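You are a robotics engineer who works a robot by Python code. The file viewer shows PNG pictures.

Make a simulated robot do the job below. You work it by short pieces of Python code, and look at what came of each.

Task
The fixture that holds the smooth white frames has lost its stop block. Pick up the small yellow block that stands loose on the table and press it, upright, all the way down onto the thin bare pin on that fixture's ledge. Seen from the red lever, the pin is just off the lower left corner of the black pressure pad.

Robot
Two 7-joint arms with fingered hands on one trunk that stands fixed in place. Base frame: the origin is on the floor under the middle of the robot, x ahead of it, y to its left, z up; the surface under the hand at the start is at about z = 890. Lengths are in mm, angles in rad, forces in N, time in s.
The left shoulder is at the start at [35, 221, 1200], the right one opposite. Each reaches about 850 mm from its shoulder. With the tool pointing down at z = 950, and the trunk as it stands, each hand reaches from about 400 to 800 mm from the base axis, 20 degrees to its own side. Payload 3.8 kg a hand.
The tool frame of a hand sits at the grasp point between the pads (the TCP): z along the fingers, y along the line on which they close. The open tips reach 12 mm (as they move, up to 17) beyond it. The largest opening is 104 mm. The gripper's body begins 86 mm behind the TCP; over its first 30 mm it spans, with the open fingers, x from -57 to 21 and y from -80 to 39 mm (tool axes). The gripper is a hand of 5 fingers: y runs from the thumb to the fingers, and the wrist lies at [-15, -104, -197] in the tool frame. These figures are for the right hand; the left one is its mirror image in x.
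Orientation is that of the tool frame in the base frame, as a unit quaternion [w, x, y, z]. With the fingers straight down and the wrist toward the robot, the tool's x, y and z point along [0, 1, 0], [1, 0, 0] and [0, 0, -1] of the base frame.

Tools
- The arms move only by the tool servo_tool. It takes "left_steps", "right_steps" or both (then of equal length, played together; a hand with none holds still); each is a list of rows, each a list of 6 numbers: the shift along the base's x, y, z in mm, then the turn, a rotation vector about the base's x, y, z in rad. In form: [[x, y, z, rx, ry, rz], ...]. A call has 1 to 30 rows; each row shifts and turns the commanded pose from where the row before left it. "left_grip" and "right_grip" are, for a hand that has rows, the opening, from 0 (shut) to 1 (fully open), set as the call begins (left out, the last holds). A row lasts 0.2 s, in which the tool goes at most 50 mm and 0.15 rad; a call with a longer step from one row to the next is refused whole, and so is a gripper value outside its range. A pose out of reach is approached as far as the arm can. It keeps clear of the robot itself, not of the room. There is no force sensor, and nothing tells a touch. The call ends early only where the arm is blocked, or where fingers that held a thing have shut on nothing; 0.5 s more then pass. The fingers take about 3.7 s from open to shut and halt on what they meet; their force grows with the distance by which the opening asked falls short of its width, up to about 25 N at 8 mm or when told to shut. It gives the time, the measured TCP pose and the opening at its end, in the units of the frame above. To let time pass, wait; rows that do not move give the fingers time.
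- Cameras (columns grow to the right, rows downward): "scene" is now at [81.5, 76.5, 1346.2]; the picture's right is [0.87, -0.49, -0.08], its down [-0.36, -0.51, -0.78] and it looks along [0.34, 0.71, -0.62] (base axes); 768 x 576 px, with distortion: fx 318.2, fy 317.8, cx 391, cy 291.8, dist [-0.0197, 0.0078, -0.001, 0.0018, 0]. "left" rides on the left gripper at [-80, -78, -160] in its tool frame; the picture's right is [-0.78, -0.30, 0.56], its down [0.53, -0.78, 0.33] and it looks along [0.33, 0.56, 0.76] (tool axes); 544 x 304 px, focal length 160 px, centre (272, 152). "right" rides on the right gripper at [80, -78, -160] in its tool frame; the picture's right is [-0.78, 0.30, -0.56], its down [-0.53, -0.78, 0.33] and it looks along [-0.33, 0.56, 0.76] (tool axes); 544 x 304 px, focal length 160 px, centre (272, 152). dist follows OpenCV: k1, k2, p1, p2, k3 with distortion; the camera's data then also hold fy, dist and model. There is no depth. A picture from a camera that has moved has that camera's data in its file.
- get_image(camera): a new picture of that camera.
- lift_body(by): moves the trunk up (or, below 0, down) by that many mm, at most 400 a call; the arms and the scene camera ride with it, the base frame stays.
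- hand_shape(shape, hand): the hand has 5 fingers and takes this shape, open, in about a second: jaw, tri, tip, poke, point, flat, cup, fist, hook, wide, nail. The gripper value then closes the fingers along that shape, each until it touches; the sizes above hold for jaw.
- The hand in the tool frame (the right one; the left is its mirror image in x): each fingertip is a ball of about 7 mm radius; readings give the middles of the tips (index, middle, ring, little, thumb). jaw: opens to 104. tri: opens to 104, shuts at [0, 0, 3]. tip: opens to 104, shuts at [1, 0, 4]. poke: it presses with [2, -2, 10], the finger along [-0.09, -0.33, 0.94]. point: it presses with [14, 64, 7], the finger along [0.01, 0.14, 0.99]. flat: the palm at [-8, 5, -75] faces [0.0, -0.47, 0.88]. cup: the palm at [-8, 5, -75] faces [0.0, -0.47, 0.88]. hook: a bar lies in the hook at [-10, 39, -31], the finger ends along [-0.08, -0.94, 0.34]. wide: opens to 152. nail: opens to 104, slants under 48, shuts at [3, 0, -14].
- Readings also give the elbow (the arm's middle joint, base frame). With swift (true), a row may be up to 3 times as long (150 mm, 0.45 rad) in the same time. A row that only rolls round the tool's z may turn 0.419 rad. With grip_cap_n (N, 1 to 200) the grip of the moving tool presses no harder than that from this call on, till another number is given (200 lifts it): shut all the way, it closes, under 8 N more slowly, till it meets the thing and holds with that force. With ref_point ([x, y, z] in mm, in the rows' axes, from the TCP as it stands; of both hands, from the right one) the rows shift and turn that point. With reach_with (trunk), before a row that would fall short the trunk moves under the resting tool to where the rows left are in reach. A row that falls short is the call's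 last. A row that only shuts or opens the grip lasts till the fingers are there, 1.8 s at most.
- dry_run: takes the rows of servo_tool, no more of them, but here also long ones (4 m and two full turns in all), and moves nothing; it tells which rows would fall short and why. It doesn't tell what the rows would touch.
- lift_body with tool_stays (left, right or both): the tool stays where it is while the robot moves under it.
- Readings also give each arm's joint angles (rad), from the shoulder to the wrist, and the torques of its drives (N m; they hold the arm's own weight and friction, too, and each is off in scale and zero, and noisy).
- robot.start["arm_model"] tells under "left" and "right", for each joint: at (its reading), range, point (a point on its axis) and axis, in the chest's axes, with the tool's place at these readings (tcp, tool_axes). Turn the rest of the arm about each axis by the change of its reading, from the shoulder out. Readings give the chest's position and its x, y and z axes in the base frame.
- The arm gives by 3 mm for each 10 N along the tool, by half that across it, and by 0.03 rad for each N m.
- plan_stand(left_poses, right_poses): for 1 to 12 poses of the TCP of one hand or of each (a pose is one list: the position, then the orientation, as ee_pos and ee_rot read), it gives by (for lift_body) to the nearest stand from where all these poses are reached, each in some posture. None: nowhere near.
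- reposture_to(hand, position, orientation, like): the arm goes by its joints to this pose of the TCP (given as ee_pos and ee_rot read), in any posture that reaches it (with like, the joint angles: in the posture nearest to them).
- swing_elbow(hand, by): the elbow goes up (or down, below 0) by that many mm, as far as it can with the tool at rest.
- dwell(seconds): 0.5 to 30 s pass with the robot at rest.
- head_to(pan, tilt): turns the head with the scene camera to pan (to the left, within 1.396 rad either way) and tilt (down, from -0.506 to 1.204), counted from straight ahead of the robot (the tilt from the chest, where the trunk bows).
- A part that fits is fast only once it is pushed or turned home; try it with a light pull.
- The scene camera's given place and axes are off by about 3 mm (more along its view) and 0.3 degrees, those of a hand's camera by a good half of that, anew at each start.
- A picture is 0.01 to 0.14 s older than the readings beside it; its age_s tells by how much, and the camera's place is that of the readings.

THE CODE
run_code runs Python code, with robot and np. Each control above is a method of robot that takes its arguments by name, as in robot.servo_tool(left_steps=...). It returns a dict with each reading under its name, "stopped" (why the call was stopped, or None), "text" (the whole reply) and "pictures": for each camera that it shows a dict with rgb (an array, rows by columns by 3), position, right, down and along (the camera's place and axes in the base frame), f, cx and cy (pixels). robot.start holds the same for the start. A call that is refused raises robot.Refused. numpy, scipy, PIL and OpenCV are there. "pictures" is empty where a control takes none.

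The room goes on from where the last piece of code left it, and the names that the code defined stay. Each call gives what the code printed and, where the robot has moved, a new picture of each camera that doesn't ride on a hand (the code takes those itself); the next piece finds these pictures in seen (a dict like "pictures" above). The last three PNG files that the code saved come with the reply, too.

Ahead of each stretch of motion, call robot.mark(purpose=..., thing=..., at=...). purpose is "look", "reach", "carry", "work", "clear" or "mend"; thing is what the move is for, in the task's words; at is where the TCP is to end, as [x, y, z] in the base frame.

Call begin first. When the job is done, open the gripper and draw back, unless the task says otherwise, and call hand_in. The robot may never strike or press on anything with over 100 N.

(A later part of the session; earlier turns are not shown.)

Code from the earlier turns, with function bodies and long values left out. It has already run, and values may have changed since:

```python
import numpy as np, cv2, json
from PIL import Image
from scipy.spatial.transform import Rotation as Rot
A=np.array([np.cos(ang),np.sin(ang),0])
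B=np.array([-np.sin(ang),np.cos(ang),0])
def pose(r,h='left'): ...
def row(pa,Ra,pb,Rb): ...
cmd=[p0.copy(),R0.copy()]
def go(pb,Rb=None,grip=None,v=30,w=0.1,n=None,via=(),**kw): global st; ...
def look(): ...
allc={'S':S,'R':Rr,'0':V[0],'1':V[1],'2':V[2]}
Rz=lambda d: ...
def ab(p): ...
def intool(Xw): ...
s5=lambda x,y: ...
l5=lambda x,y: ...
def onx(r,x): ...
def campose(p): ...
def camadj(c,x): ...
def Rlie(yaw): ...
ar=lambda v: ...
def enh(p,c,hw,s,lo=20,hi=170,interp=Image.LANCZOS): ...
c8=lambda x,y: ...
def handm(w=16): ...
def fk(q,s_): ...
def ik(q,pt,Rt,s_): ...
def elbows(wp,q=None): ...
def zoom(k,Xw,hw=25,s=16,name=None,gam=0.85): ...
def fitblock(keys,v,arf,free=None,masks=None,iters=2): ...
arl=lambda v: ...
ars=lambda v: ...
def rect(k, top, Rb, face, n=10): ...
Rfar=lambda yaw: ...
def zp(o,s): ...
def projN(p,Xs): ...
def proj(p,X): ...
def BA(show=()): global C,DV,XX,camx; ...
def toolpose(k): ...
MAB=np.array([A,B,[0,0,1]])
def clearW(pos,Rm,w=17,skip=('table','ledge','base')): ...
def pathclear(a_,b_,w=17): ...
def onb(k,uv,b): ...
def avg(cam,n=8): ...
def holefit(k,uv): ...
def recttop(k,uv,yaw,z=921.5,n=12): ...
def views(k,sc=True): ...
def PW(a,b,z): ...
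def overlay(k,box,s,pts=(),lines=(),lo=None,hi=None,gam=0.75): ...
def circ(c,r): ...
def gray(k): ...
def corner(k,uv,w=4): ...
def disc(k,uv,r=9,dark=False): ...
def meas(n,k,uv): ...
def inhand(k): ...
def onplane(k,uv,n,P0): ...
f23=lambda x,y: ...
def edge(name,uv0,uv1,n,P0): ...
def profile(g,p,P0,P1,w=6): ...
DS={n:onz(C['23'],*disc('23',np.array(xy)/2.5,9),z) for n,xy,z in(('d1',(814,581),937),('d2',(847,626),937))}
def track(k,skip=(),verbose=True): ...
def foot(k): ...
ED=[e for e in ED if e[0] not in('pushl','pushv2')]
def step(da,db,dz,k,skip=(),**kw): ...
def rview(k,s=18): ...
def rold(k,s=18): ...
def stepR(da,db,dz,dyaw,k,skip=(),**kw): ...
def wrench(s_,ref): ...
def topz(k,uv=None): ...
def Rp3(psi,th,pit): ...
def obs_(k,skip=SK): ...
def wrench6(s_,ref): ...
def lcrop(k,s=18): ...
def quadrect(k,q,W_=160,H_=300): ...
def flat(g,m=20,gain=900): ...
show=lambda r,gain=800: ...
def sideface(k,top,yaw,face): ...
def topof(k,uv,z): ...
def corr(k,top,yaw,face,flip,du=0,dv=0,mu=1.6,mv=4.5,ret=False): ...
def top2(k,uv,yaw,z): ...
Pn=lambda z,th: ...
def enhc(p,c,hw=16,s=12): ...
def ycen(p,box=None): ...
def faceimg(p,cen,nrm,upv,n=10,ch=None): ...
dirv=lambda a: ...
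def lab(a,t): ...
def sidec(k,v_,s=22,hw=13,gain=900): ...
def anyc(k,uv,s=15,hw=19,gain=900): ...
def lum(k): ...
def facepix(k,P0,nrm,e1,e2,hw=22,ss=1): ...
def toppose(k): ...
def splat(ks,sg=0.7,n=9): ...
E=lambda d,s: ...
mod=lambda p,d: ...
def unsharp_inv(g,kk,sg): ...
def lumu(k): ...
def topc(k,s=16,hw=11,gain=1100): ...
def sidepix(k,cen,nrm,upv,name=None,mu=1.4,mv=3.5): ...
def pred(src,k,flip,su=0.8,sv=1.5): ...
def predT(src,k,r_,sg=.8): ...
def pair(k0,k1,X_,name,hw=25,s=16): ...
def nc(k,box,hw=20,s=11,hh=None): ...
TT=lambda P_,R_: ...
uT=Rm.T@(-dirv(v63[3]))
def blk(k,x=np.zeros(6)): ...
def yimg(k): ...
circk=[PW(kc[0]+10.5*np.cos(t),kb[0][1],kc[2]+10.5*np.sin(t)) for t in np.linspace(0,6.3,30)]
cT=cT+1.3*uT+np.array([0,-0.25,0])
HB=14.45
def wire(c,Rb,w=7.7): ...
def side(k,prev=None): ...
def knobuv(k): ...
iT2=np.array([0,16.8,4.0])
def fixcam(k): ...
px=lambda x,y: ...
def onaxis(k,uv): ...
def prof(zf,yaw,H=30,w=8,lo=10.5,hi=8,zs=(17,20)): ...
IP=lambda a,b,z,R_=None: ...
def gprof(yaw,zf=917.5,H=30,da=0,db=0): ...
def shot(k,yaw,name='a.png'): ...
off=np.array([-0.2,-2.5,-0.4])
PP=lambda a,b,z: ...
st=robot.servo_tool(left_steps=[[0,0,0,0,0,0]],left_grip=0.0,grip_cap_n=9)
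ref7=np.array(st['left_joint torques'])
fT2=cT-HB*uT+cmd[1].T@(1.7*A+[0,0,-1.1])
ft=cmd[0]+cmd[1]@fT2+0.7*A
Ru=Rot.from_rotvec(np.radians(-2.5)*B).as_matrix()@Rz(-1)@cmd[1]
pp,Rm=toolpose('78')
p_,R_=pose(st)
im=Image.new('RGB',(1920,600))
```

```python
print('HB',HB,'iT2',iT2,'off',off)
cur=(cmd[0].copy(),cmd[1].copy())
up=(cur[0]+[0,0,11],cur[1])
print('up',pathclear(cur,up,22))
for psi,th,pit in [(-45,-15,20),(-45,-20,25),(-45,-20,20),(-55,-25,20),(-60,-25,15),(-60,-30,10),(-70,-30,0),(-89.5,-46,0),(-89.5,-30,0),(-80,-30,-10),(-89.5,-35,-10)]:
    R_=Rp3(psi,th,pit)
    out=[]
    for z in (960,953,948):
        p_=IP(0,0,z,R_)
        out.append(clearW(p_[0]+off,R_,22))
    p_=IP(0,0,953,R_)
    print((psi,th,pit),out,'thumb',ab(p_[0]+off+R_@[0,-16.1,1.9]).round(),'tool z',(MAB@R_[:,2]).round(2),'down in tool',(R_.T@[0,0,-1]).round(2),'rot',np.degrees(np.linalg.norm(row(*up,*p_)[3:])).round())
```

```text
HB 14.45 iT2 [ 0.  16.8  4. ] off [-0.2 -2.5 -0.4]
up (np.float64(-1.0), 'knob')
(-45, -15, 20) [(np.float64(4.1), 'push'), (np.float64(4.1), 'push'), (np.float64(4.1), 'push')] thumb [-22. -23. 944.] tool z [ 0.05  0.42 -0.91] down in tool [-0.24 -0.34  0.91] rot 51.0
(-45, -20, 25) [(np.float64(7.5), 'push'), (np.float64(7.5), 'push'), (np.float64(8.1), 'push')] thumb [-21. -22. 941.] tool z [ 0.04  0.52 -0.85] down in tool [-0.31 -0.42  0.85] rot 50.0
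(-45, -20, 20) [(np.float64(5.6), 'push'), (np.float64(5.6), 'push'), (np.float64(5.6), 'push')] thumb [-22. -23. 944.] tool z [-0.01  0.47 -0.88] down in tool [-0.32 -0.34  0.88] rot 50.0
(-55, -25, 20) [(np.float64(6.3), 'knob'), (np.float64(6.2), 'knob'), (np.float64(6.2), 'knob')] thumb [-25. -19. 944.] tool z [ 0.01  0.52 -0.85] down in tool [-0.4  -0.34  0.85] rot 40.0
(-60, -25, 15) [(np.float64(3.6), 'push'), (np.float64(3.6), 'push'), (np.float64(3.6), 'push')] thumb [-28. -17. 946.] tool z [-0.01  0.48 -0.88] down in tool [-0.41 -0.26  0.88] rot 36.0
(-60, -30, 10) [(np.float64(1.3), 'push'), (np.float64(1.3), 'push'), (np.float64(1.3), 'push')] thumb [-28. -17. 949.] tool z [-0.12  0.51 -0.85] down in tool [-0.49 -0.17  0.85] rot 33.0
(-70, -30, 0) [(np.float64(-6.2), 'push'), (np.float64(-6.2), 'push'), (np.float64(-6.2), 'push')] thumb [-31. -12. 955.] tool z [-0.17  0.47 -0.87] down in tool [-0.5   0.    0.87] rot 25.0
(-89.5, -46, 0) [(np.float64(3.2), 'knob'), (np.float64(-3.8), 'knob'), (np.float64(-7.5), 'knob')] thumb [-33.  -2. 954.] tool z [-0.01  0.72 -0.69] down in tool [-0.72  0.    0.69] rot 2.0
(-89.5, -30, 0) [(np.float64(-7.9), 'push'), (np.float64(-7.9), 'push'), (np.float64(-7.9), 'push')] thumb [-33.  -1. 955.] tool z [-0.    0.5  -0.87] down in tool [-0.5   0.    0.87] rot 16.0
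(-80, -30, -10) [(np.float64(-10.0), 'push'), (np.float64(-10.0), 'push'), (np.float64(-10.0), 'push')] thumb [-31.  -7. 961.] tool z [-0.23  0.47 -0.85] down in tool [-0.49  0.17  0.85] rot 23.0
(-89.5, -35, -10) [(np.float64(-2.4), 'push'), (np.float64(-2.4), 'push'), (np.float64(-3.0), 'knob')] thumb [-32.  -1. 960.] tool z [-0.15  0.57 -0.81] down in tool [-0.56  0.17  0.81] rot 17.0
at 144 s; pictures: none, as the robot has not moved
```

```python
Rq=Rp3(-45,-18,23)
def blkclear(pos,Rm,w=22):
    h=handm(w);pts=(h[:,:3]-[0,0,4])@(MAB@Rm).T+ab(pos+Rm@[0,0,4])
    lo=np.array([-8,-8,917]);hi=np.array([8,8,947.5])
    return (np.linalg.norm(np.maximum(0,np.maximum(lo-pts,pts-hi)),axis=1)-h[:,3]).min()
up=(cur[0]+[0,0,14]-3*B,cur[1])
hov=IP(0,0,962,Rq)
for a_,b_ in ((cur,up),(up,hov)):
    d=np.array(row(*a_,*b_))
    for f in np.linspace(0,1,8):
        p_=a_[0]+f*d[:3]+off*0.6;R_=Rot.from_rotvec(f*d[3:]).as_matrix()@a_[1]
        print(round(f,2),clearW(p_,R_,22),'blk',round(blkclear(p_,R_),1),'idx',ab(p_+R_@iT2).round(),'th',ab(p_+R_@[0,-16.1,1.9]).round())
elbows([cur,up,hov,IP(0,0,925,Rq)])
r=robot.dry_run(left_steps=[row(*cur,*up),row(*up,*hov),[0,0,-35,0,0,0]]);print(r['text'][:600])
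print([j['range'] for j in robot.start['arm_model']['left']['joints']] if 'joints' in robot.start['arm_model']['left'] else robot.start['arm_model']['left'])
```

```text
0.0 (np.float64(-0.5), 'knob') blk 1.3 idx [ 17.   3. 949.] th [-16.   1. 949.]
0.14 (np.float64(1.0), 'knob') blk 1.5 idx [ 17.   2. 951.] th [-16.   0. 951.]
0.29 (np.float64(2.5), 'knob') blk 2.2 idx [ 17.   2. 953.] th [-16.  -0. 953.]
0.43 (np.float64(4.0), 'knob') blk 3.1 idx [ 17.   1. 955.] th [-16.  -1. 955.]
0.57 (np.float64(5.6), 'knob') blk 4.4 idx [ 17.   1. 957.] th [-16.  -1. 957.]
0.71 (np.float64(6.6), 'push') blk 5.8 idx [ 17.   0. 959.] th [-16.  -1. 959.]
0.86 (np.float64(7.0), 'push') blk 7.4 idx [ 17.  -0. 961.] th [-16.  -2. 961.]
1.0 (np.float64(7.4), 'push') blk 9.0 idx [ 17.  -0. 963.] th [-16.  -2. 963.]
0.0 (np.float64(7.4), 'push') blk 9.0 idx [ 17.  -0. 963.] th [-16.  -2. 963.]
0.14 (np.float64(7.2), 'push') blk 8.2 idx [ 15.  -0. 963.] th [-17.  -5. 961.]
0.29 (np.float64(4.6), 'push') blk 7.7 idx [ 13.   0. 963.] th [-19.  -8. 959.]
0.43 (np.float64(3.4), 'push') blk 7.5 idx [ 11.   0. 963.] th [-20. -11. 957.]
0.57 (np.float64(3.9), 'push') blk 8.0 idx [  8.   1. 963.] th [-21. -14. 955.]
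0.71 (np.float64(4.2), 'push') blk 8.6 idx [  5.   1. 963.] th [-21. -16. 954.]
0.86 (np.float64(6.2), 'push') blk 8.2 idx [  2.   1. 963.] th [-22. -19. 952.]
1.0 (np.float64(6.1), 'push') blk 7.7 idx [ -1.   1. 962.] th [-22. -22. 951.]
0 [ 0.65  0.91 -0.64  1.03  1.3  -0.4  -1.28] elbow [-301. -395. 1177.] min z 1172 wrist [-110. -135. 1108.]
1 [ 0.41  0.68 -0.13  1.18  0.39 -0.51 -0.01] elbow [-287. -436. 1117.] min z 1117 wrist [-101. -165. 1095.]
2 [ 0.42  0.64 -0.16  1.06  0.38 -0.41 -0.03] elbow [-275. -439. 1112.] min z 1112 wrist [-101. -165. 1058.]
every row is in reach
left fingertips at the last pose, as now bent (base frame): [[638.0, 514.0, 928.0], [596.0, 504.0, 978.0], [589.0, 517.0, 986.0], [585.0, 527.0, 994.0], [607.0, 514.0, 916.0]]
{'at': [-0.02688, 1.19869, 0.91036, 2.34101, 1.45421, -1.83556, 0.47613], 'range': [[-1.15192, 2.96706], [-0.40143, 2.56563], [-2.56563, 2.56563], [0.03491, 2.51327], [-2.86234, 2.86234], [-2.00713, 2.00713], [-3.00197, 3.00197]], 'point': [[39.8, 151.9, 0.3], [39.8, 221.0, 0.3], [38.9, 302.6, -31.6], [55.6, 501.5, -84.5], [116.9, 480.7, 3.3], [219.7, 382.0, 174.8], [256.6, 382.0, 134.0]], 'axis': [[0.0, -1.0, -0.0001], [0.9996, 0.0, -0.0268], [0.0097, -0.9316, 0.3633], [0.7742, -0.2229, -0.5924], [-0.4611, 0.4427, -0.769], [-0.3407, -0.8886, -0.3072], [-0.6702, 0.0004, 0.7422]], 'slides': [False, False, False, False, False, False, False], 'tcp': [341.2, 366.9, -12.4], 'tool_axes': [[0.0006, 1.0, 0.0], [0.9961, -0.0006, 0.0885], [0.0885, -0.0001, -0.9961]]}
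at 144 s; pictures: scene
```

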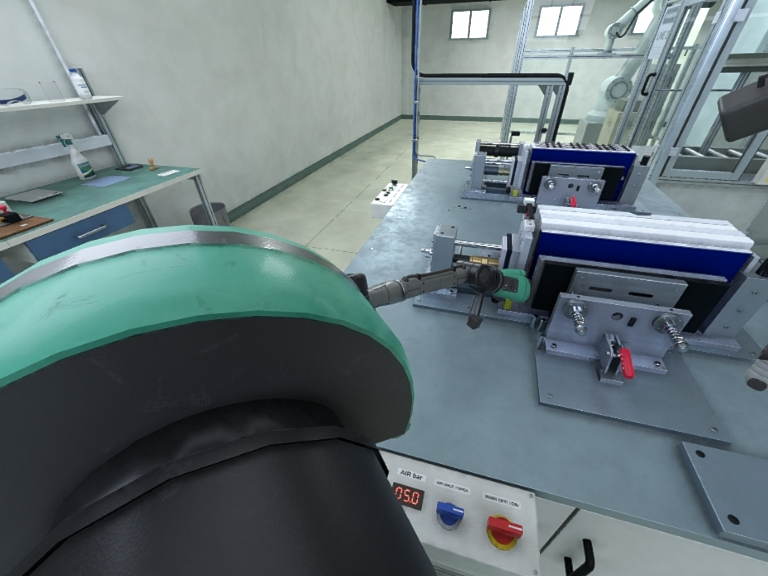

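```python
hov=IP(0,-0.5,960,Rq)
robot.mark(purpose='work',thing='yellow block: press it down onto the pin',at=[float(x) for x in IP(0,-0.5,953,Rq)[0]])
up=(cur[0]+[0,0,14]-4*B,cur[1])
go(*hov,via=[up],v=8,w=0.11)
views('81');allc['81']['rgb']=avg('left',8);C['81']=camadj('81',camx)
shot('81',-90)
p_,R_=pose(st);print('index by reading',ab(p_+R_@st['left_fingertips'][0]))
ref8=np.array(st['left_joint torques'])
overlay('81',(200,80,360,240),6,list(DS.values())+[PW(0,0,947.5)],[[e[1],e[2]] for e in ED]+[circk]).save('b.png')
```

```text
stopped None t 147.1 pos [619.7 514.4 955.1] err [-0.96 -1.71 -2.24] roterr deg [-0.13  0.2   0.09] w 21.2
 tips [-1.4, 16.6, 4.1] [0.4, -18.7, 3.2] q [0.4, 0.677, -0.136, 1.183, 0.384, -0.51, 0.009] tau [11.65, 9.75, 5.7, 5.31, -0.23, 1.01, 0.13] elbow [129.2, 400.3, 1115.8] chest [-26.8, -0.1, 1318.7]
grain 3.23
cam-derived pos [619.91 515.09 956.49] err [-0.74 -1.01 -0.85] pinch [621.18 516.19 953.42]
grain 4.2
index by reading [ -0.18  -1.33 957.54]
at 147 s; pictures: scene, a.png, b.png
```

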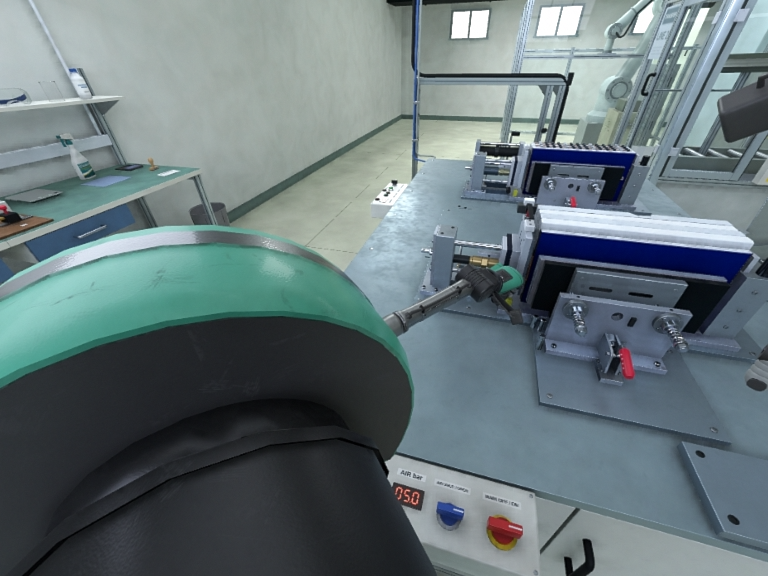

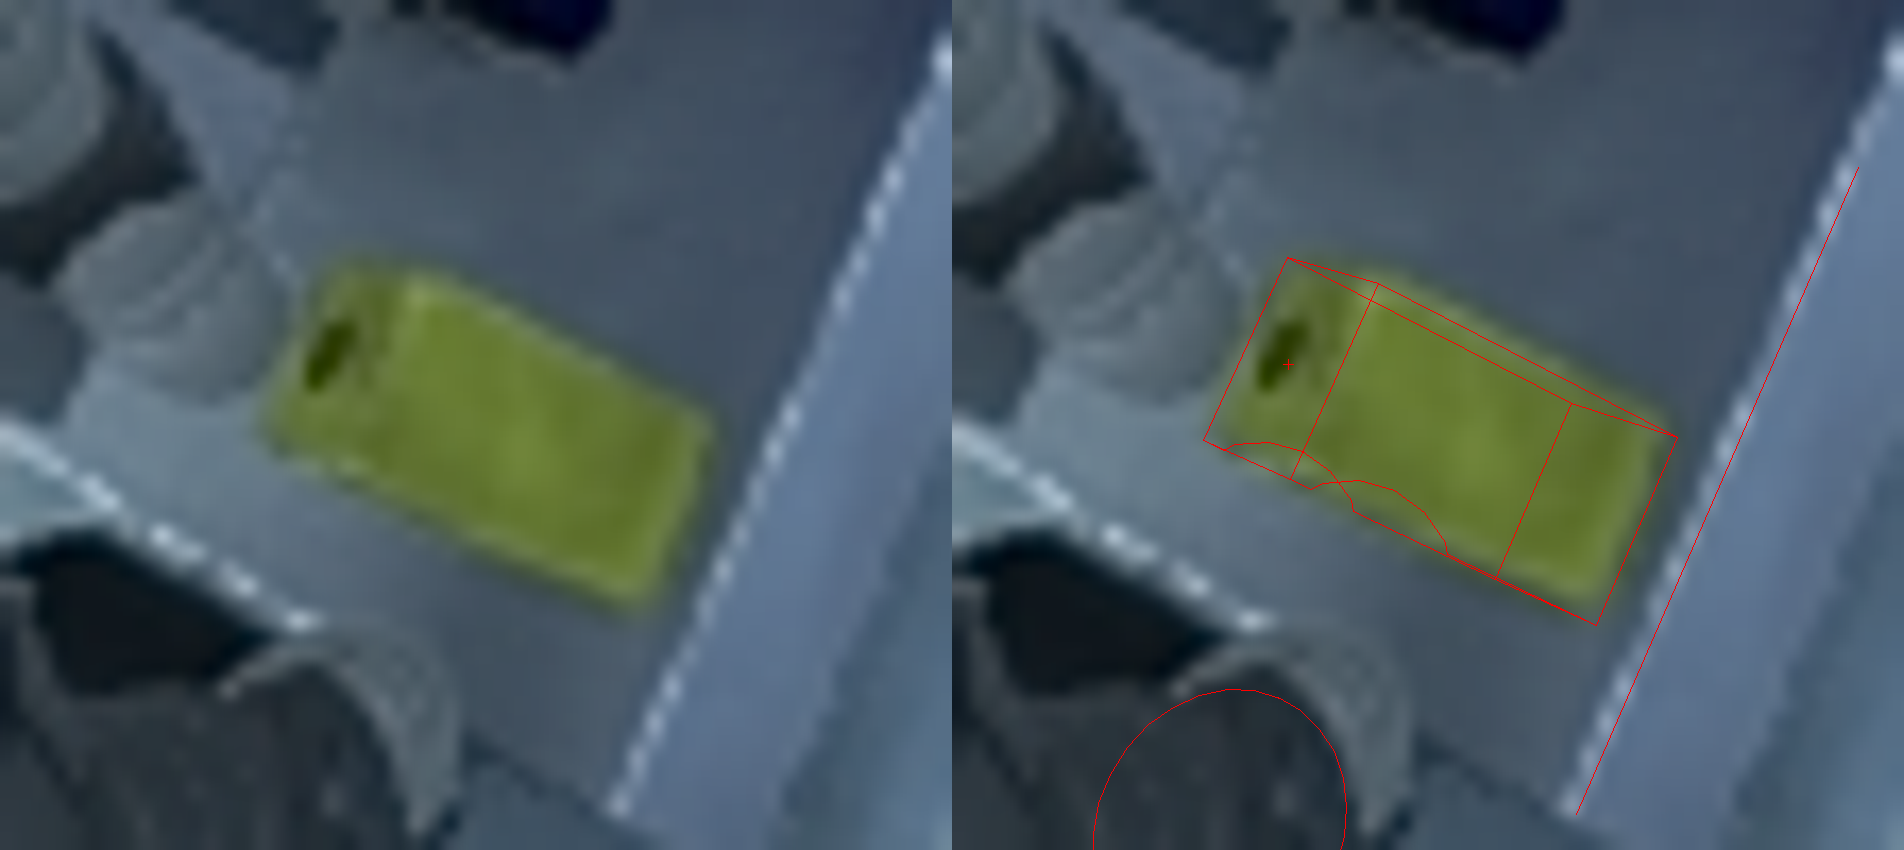

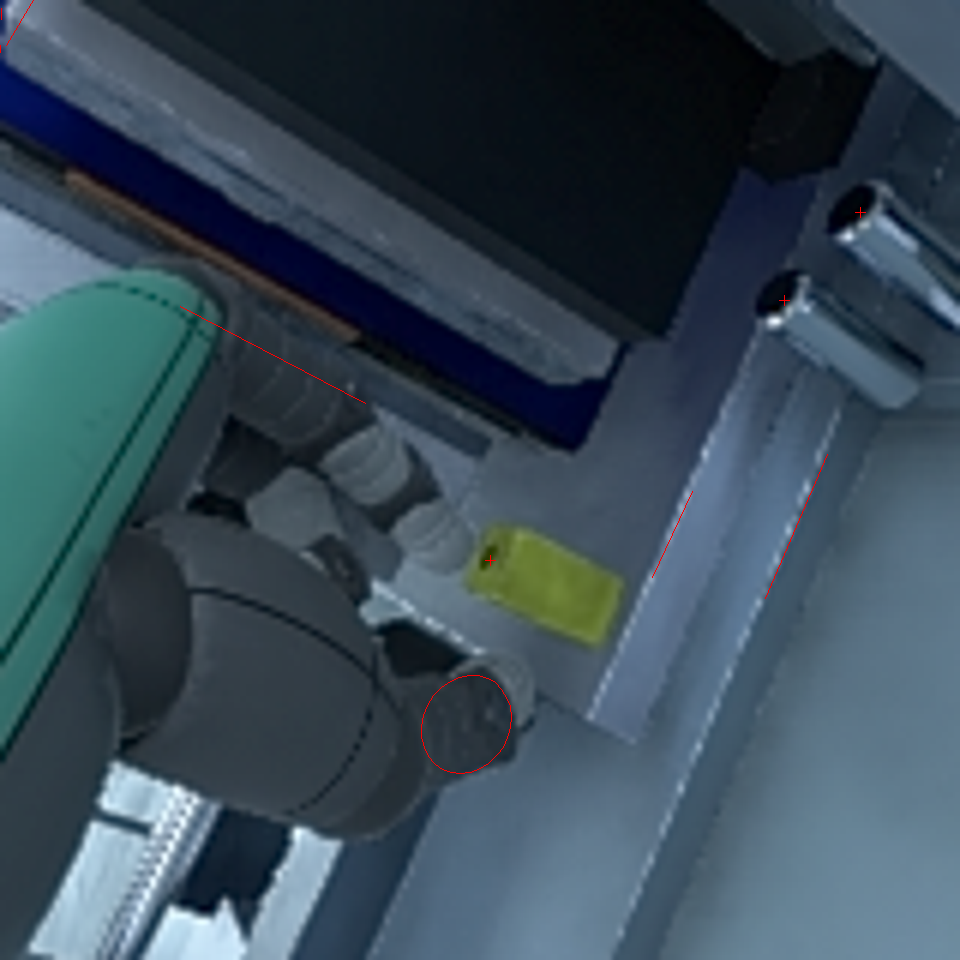

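```python
go(hov[0]-[0,0,19],n=5)
print('F',wrench(st,ref8))
views('82');allc['82']['rgb']=avg('left',8);C['82']=camadj('82',camx)
shot('82',-90)
p_,R_=pose(st);print('index by reading',ab(p_+R_@st['left_fingertips'][0]),clearW(p_+[0,1,1],R_,22))
overlay('82',(200,80,360,240),6,list(DS.values())+[PW(0,0,947.5)],[[e[1],e[2]] for e in ED]+[circk]).save('b.png')
```

```text
stopped None t 148.7 pos [620.2 513.4 949.5] err [-0.46 -2.71 11.16] roterr deg [ 0.37 -1.18 -0.04] w 18.5
 tips [0.1, 17.3, 3.8] [0.4, -18.7, 3.2] q [0.398, 0.658, -0.134, 1.15, 0.363, -0.457, 0.007] tau [3.46, 5.72, 2.11, 1.05, 0.0, -0.93, 0.11] elbow [129.8, 397.6, 1114.2] chest [-28.1, -0.9, 1319.5]
F [  0.31  -0.56 -11.9 ]
grain 1.54
cam-derived pos [620.2  513.03 948.65] err [-0.46 -3.08 10.31] pinch [621.55 514.15 945.62]
grain 2.8
index by reading [  0.17  -0.62 953.33] (np.float64(7.9), 'push')
at 149 s; pictures: scene, a.png, b.png
```

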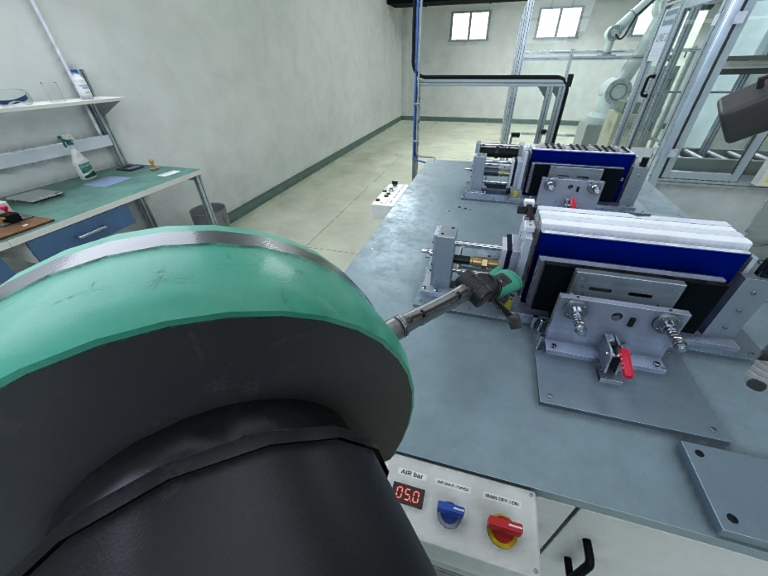

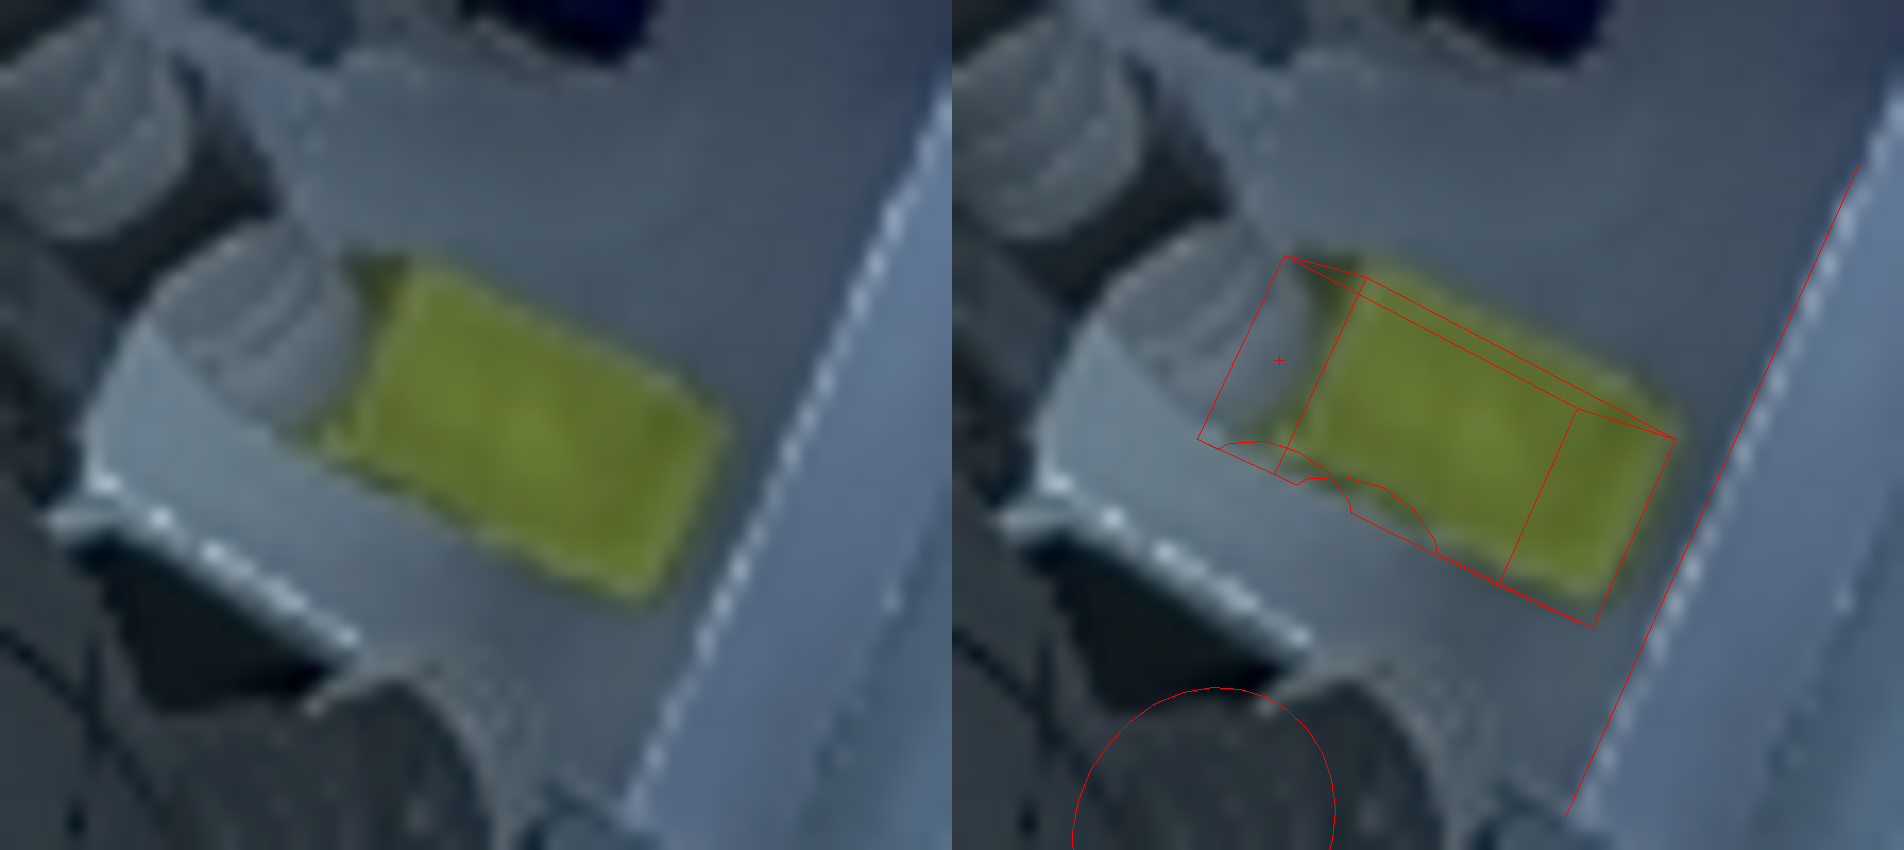

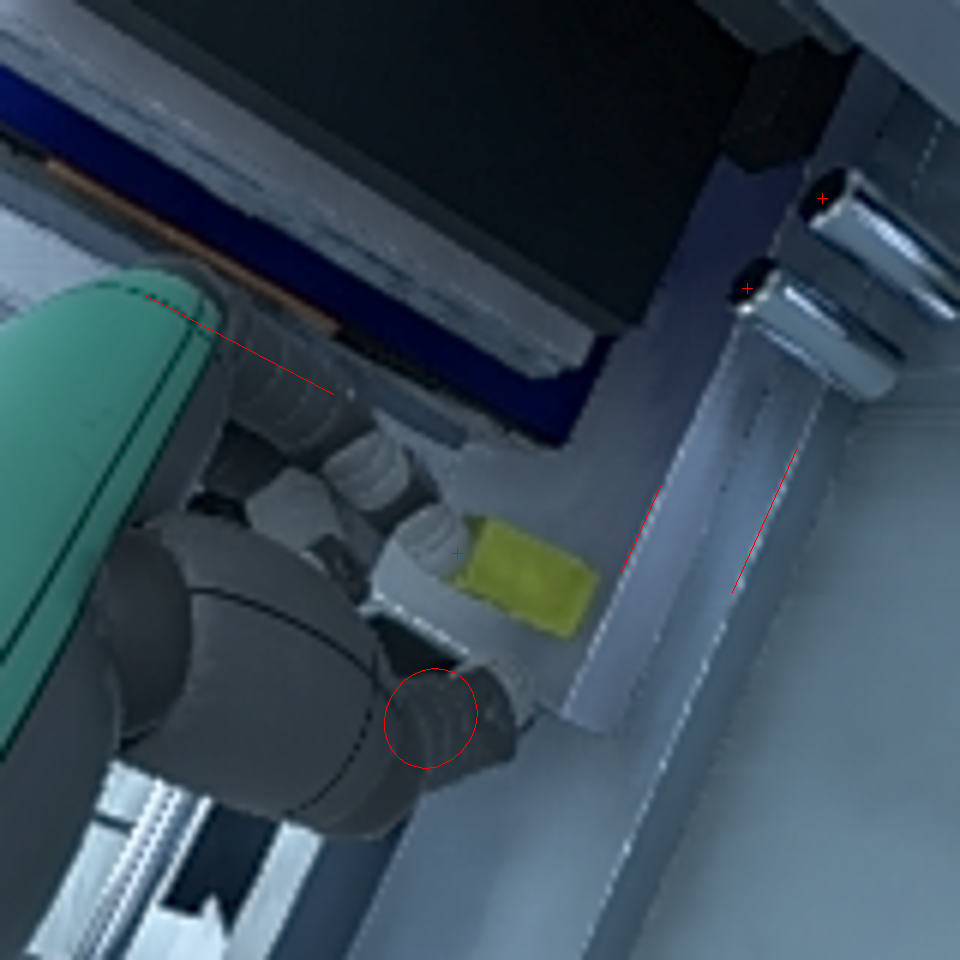

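```python
go(hov[0]-[0,0,43],n=7)
print('F',wrench(st,ref8))
views('83');allc['83']['rgb']=avg('left',8);C['83']=camadj('83',camx)
shot('83',-90)
p_,R_=pose(st);print('index by reading',ab(p_+R_@st['left_fingertips'][0]),clearW(p_+[0,1,1],R_,22))
overlay('83',(200,80,360,240),6,list(DS.values())+[PW(0,0,947.5)],[[e[1],e[2]] for e in ED]+[circk]).save('b.png')
```

```text
stopped None t 150.6 pos [619.5 514.7 948.5] err [-1.16 -1.41 34.16] roterr deg [ 0.97 -3.69  0.02] w 20.8
 tips [0.2, 18.2, 3.2] [0.4, -18.7, 3.2] q [0.393, 0.634, -0.12, 1.119, 0.328, -0.386, 0.014] tau [-9.54, -2.2, -5.25, -8.67, 0.8, -5.12, 0.08] elbow [127.3, 392.3, 1110.8] chest [-34.1, -4.7, 1319.3]
F [  2.54  -1.91 -36.92]
grain 2.14
cam-derived pos [619.92 513.07 946.82] err [-0.74 -3.04 32.48] pinch [621.4  514.23 943.86]
grain 1.78
index by reading [ -0.9   -0.01 954.04] (np.float64(8.3), 'push')
at 151 s; pictures: scene, a.png, b.png
```

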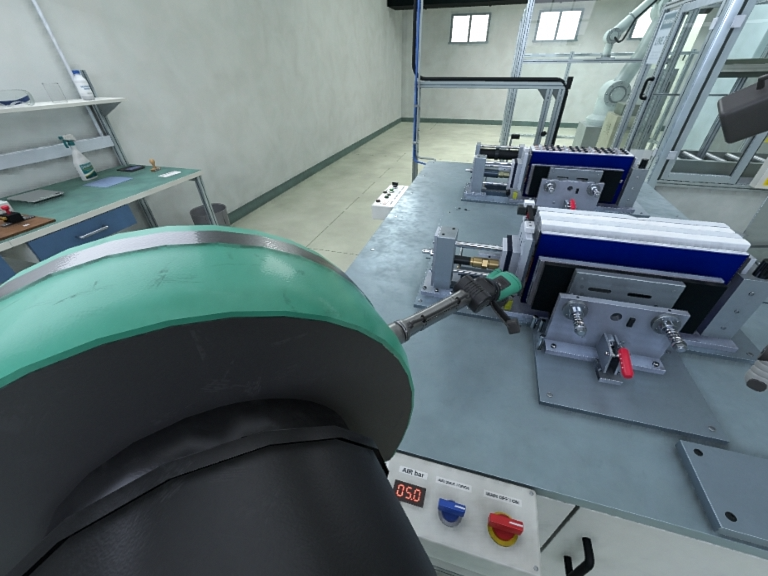

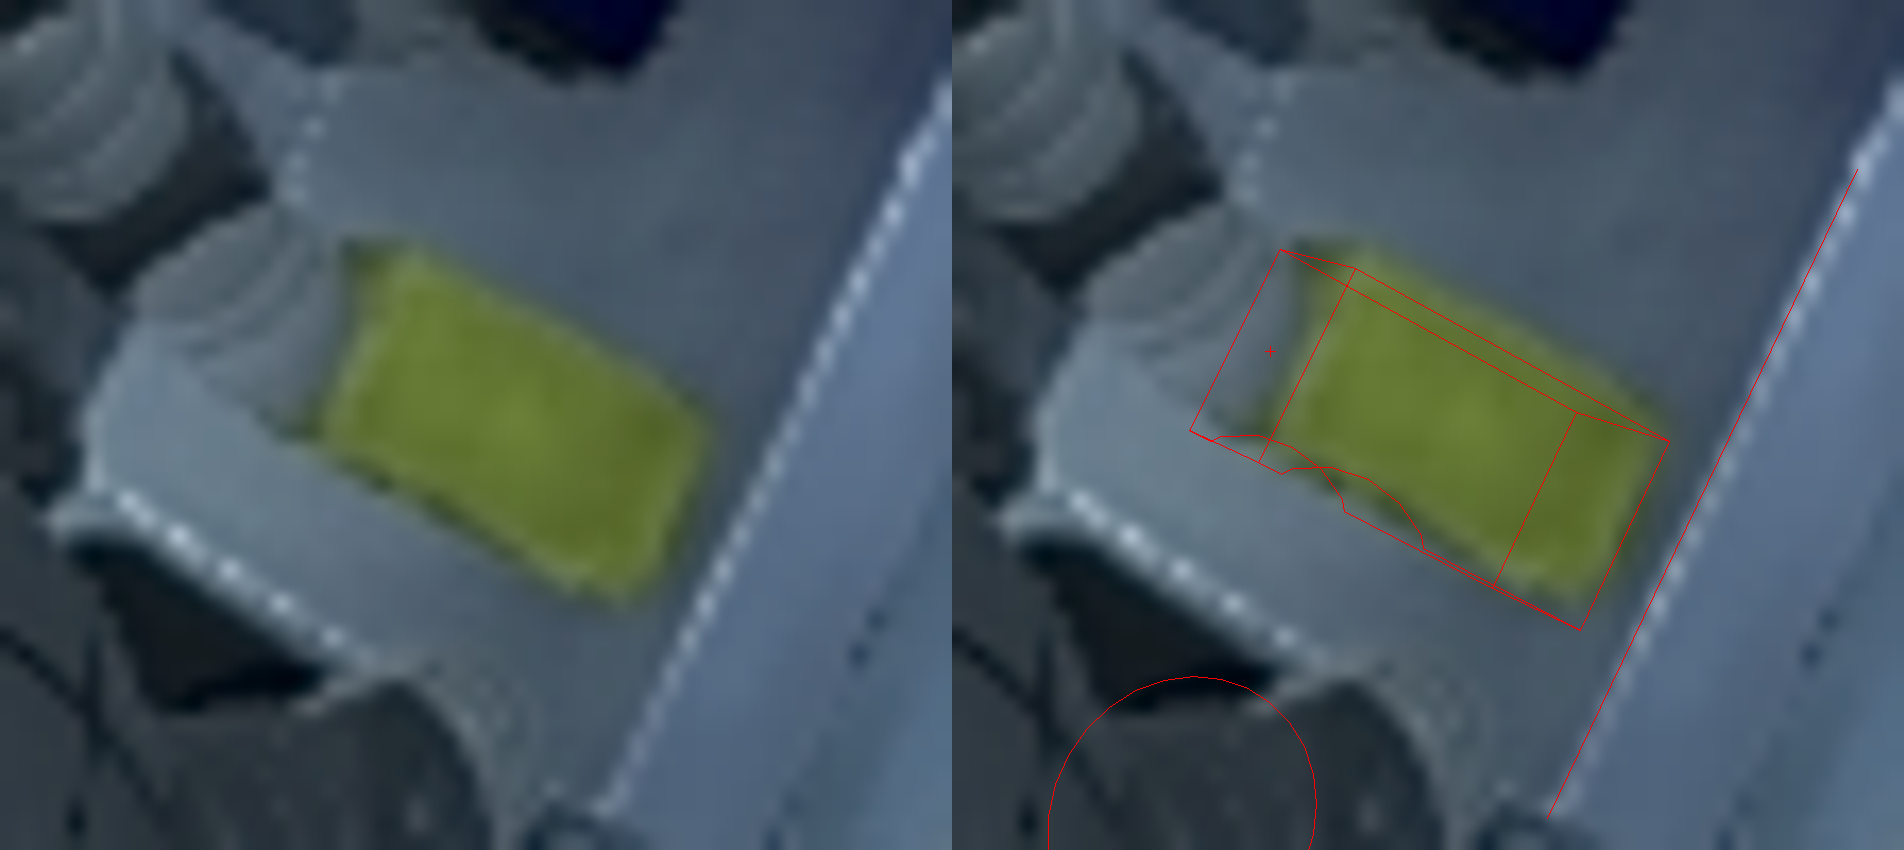

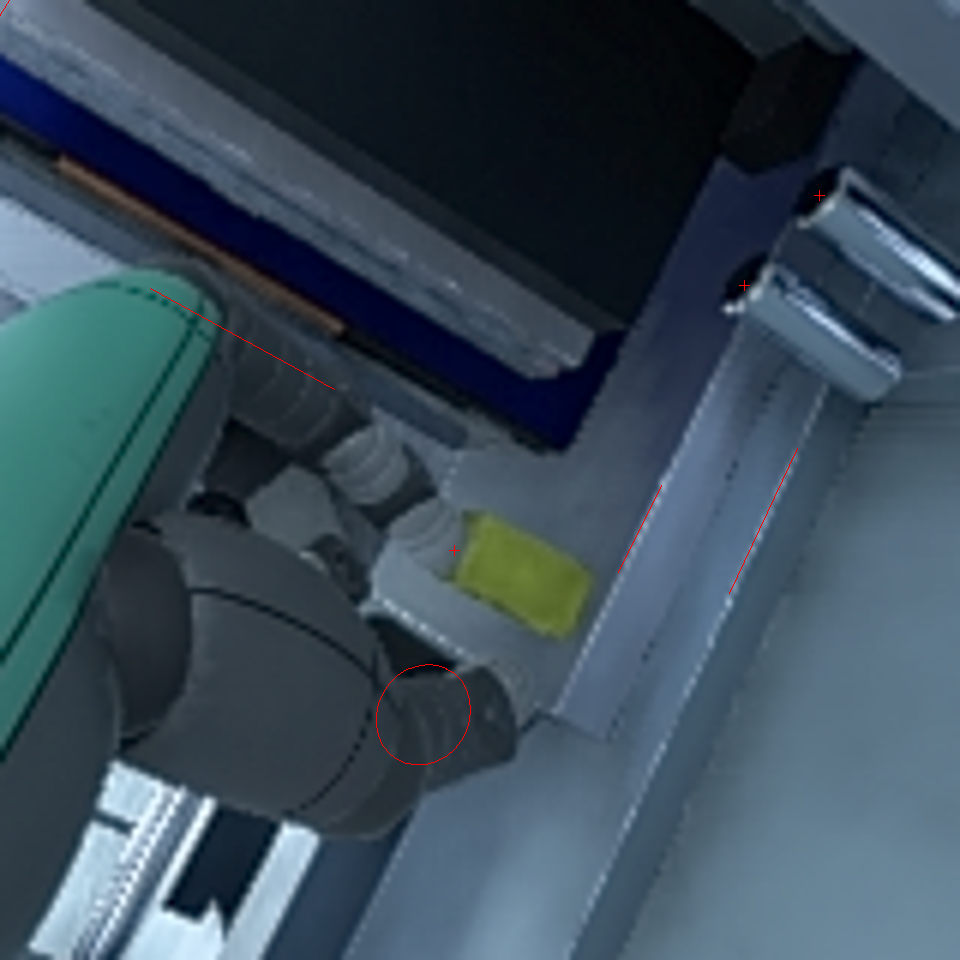

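```python
away=(hov[0]-110*B-30*A+[0,0,70],Rq)
robot.mark(purpose='clear',thing='yellow block on the pin',at=[float(x) for x in away[0]])
go(hov[0]+[0,0,1],n=6)
views('84');allc['84']['rgb']=avg('left',8);C['84']=camadj('84',camx)
shot('84',-90)
u,v=proj(C['81'],PW(0,0,932)).astype(int);bx=(u-28,v-25,u+28,v+25);im=Image.new('RGB',(1904,850))
im.paste(overlay('81',bx,17),(0,0));im.paste(overlay('84',bx,17),(952,0));im.save('b.png')
mid=(cmd[0]-20*B+[0,0,12],Rq)
print(pathclear(tuple(cmd),mid,22),pathclear(mid,away,60));elbows([tuple(cmd),mid,away])
for w in (22,40,60,104):print(w,[clearW(mid[0]+f*(away[0]-mid[0]),Rq,w) for f in (0,.25,.5,1)])
print(robot.dry_run(left_steps=[row(*cmd,*mid),row(*mid,*away)])['text'][:300])
```

```text
stopped None t 152.4 pos [619.5 514.3 958. ] err [-1.16 -1.81 -0.34] roterr deg [ 0.02 -0.01 -0.17] w 18.6
 tips [-0.5, 16.0, 3.6] [0.4, -18.7, 3.2] q [0.394, 0.679, -0.133, 1.19, 0.38, -0.511, 0.009] tau [11.83, 10.45, 5.83, 5.73, -0.06, 1.0, 0.07] elbow [125.0, 400.3, 1114.8] chest [-26.8, 0.3, 1319.1]
grain 3.7
cam-derived pos [618.37 514.37 957.97] err [-2.29 -1.74 -0.37] pinch [619.65 515.47 954.9 ]
grain 2.21
(np.float64(5.9), 'push') (np.float64(13.1), 'push')
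0 [ 0.32  0.68 -0.09  1.32  0.33 -0.58  0.06] elbow [-301. -447. 1111.] min z 1111 wrist [-101. -186. 1106.]
1 [-0.05  0.74  0.14  1.87  0.28 -0.83  0.21] elbow [-372. -492. 1104.] min z 1104 wrist [-131. -276. 1163.]
22 [(np.float64(25.1), 'push'), (np.float64(48.7), 'push'), (np.float64(69.6), 'pad'), (np.float64(100.3), 'clamp')]
40 [(np.float64(19.6), 'push'), (np.float64(42.7), 'push'), (np.float64(64.4), 'pad'), (np.float64(97.2), 'clamp')]
60 [(np.float64(13.1), 'push'), (np.float64(35.6), 'push'), (np.float64(56.7), 'pad'), (np.float64(92.9), 'clamp')]
104 [(np.float64(-1.3), 'push'), (np.float64(21.2), 'push'), (np.float64(39.2), 'pad'), (np.float64(76.8), 'pad')]
every row is in reach
left fingertips at the last pose, as now bent (base frame): [[539.0, 457.0, 1030.0], [500.0, 448.0, 1069.0], [492.0, 462.0, 1080.0], [487.0, 470.0, 1089.0], [507.0, 456.0, 1018.0]]
at 152 s; pictures: scene, a.png, b.png
```

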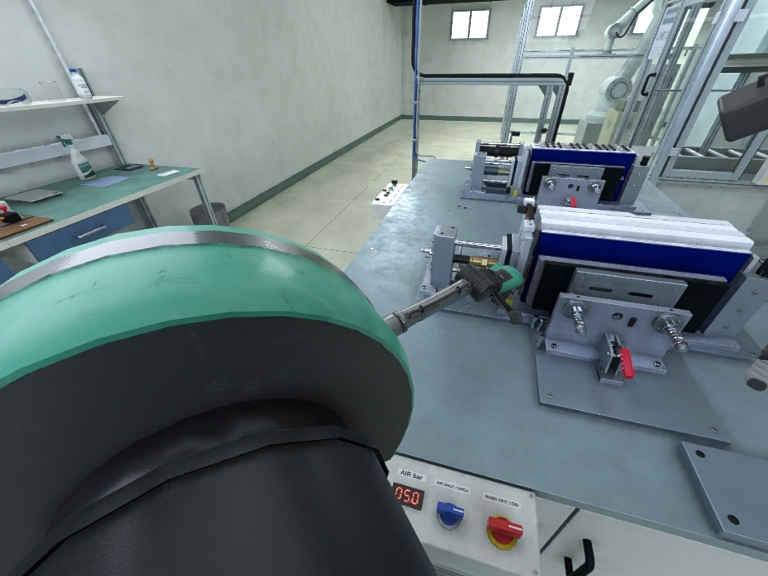

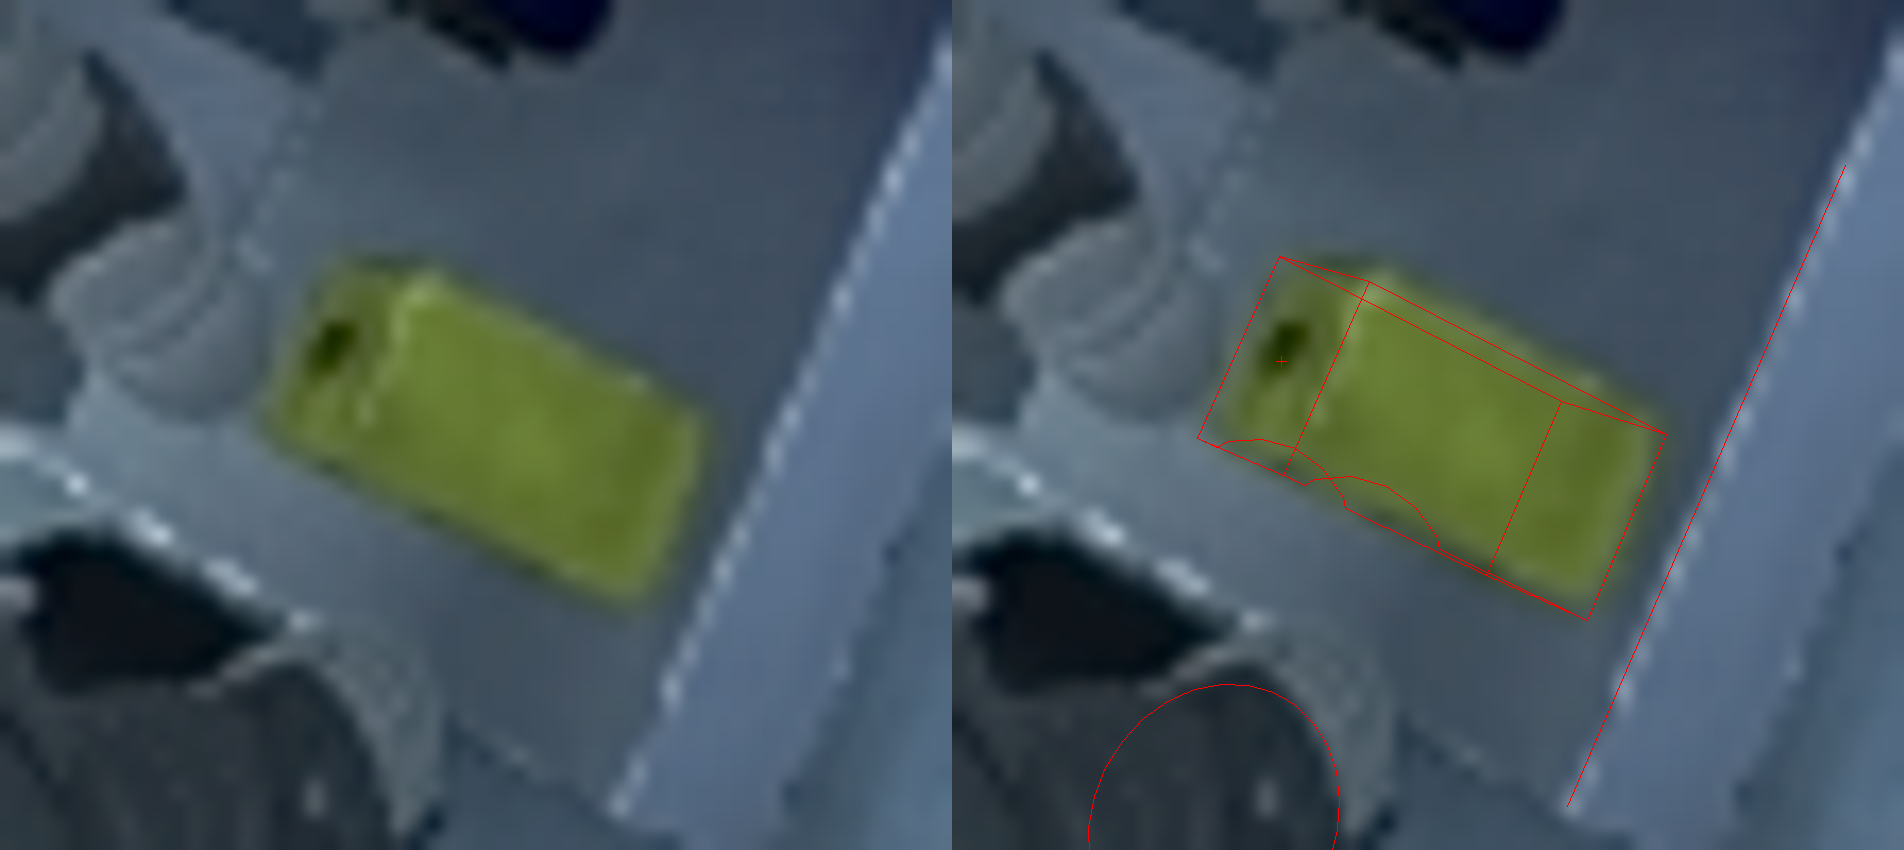

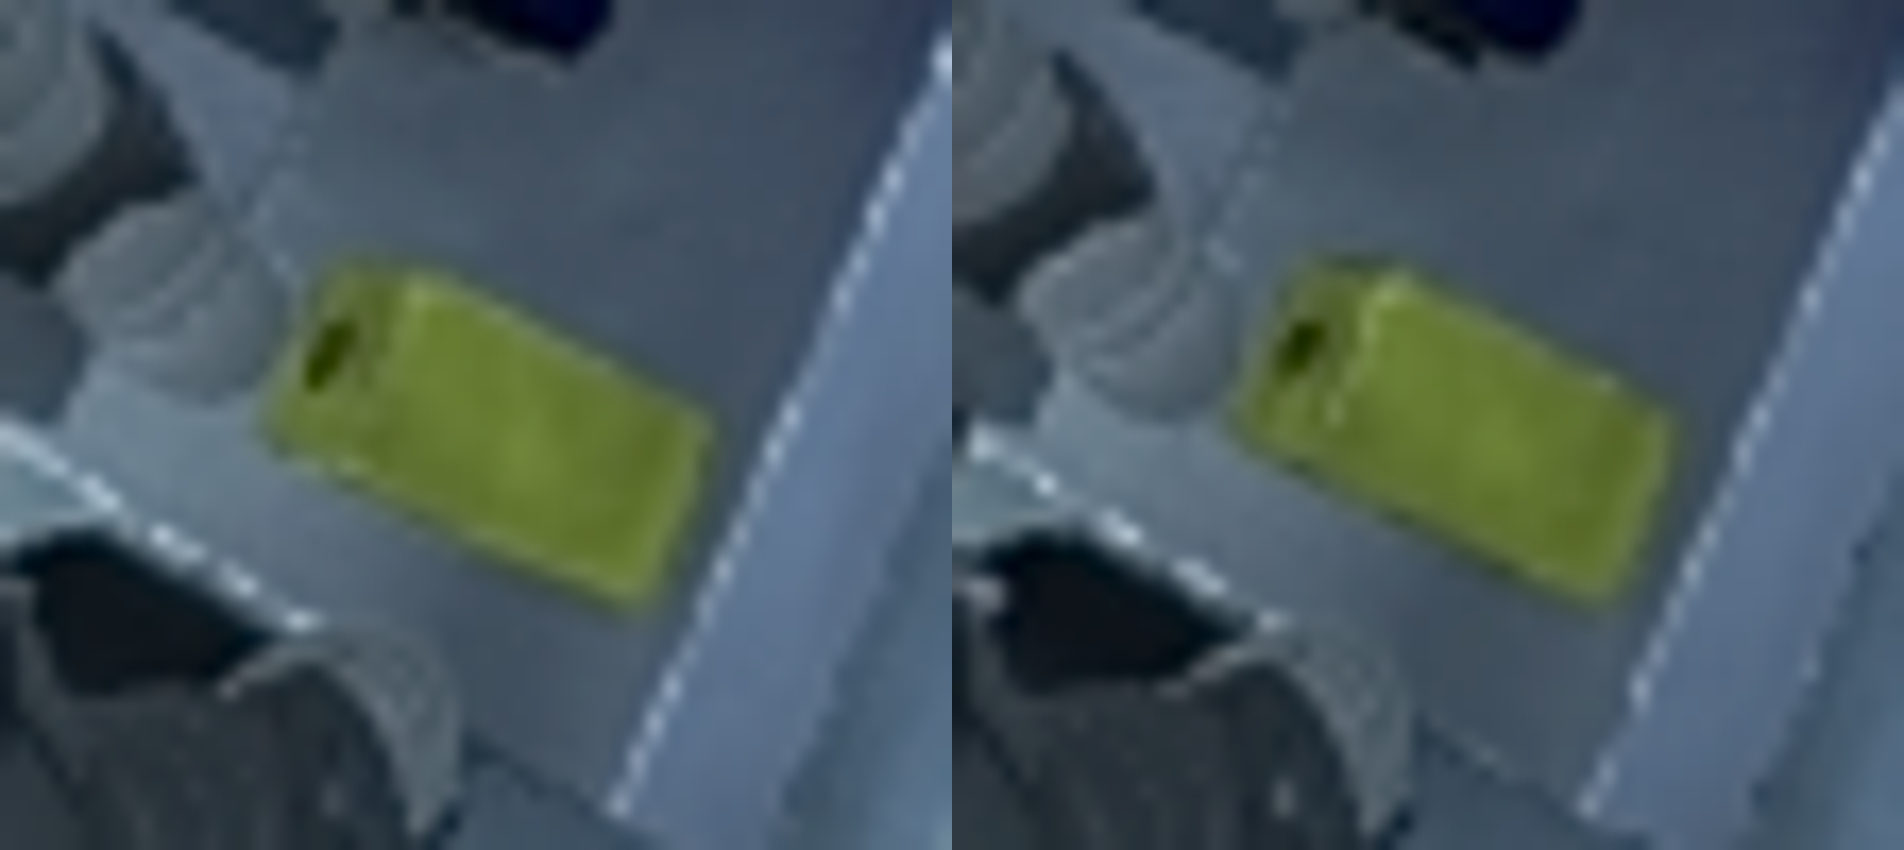

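```python
away=(cmd[0]-135*B-45*A+[0,0,85],Rq)
print(pathclear(tuple(cmd),away,26),min(blkclear(cmd[0]+off*.6+f*(away[0]-cmd[0]),Rq,26) for f in np.linspace(0,.3,20)));elbows([tuple(cmd),away])
r=robot.dry_run(left_steps=[row(*cmd,*away)]);print(r['text'][:100])
if r['text'].startswith('every row'):
    robot.mark(purpose='clear',thing='yellow block on the pin',at=[float(x) for x in away[0]])
    go(*away,grip=1.0,n=13)
    a=avg('left',8);s=avg('scene',8)
    Image.fromarray(np.clip(a,0,255).astype('uint8')).resize((1632,912),Image.BICUBIC).save('a.png')
    Image.fromarray(np.clip(s,0,255).astype('uint8')).crop((400,130,700,400)).resize((1500,1350),Image.BICUBIC).save('b.png')
```

```text
(np.float64(5.1), 'push') 7.51960848267629
0 [-0.17  0.75  0.23  2.    0.29 -0.88  0.24] elbow [-393. -505. 1108.] min z 1106 wrist [-146. -301. 1179.]
every row is in reach
left fingertips at the last pose, as now bent (base frame): [[510.0, 449.0, 10
stopped None t 155.6 pos [ 494.6  446.5 1041.7] err [ 0.09 -3.76 -1.64] roterr deg [ 0.02 -0.01 -0.17] w 103.5
 tips [-0.5, 57.4, 2.4] [-0.2, -58.6, 2.7] q [-0.173, 0.731, 0.23, 2.016, 0.281, -0.885, 0.23] tau [6.09, 9.68, 5.88, 4.8, -0.45, 0.9, 0.12] elbow [5.2, 418.5, 1103.4] chest [-26.8, 0.4, 1319.1]
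grain 3.24
grain 0.71
at 156 s; pictures: scene, a.png, b.png
```

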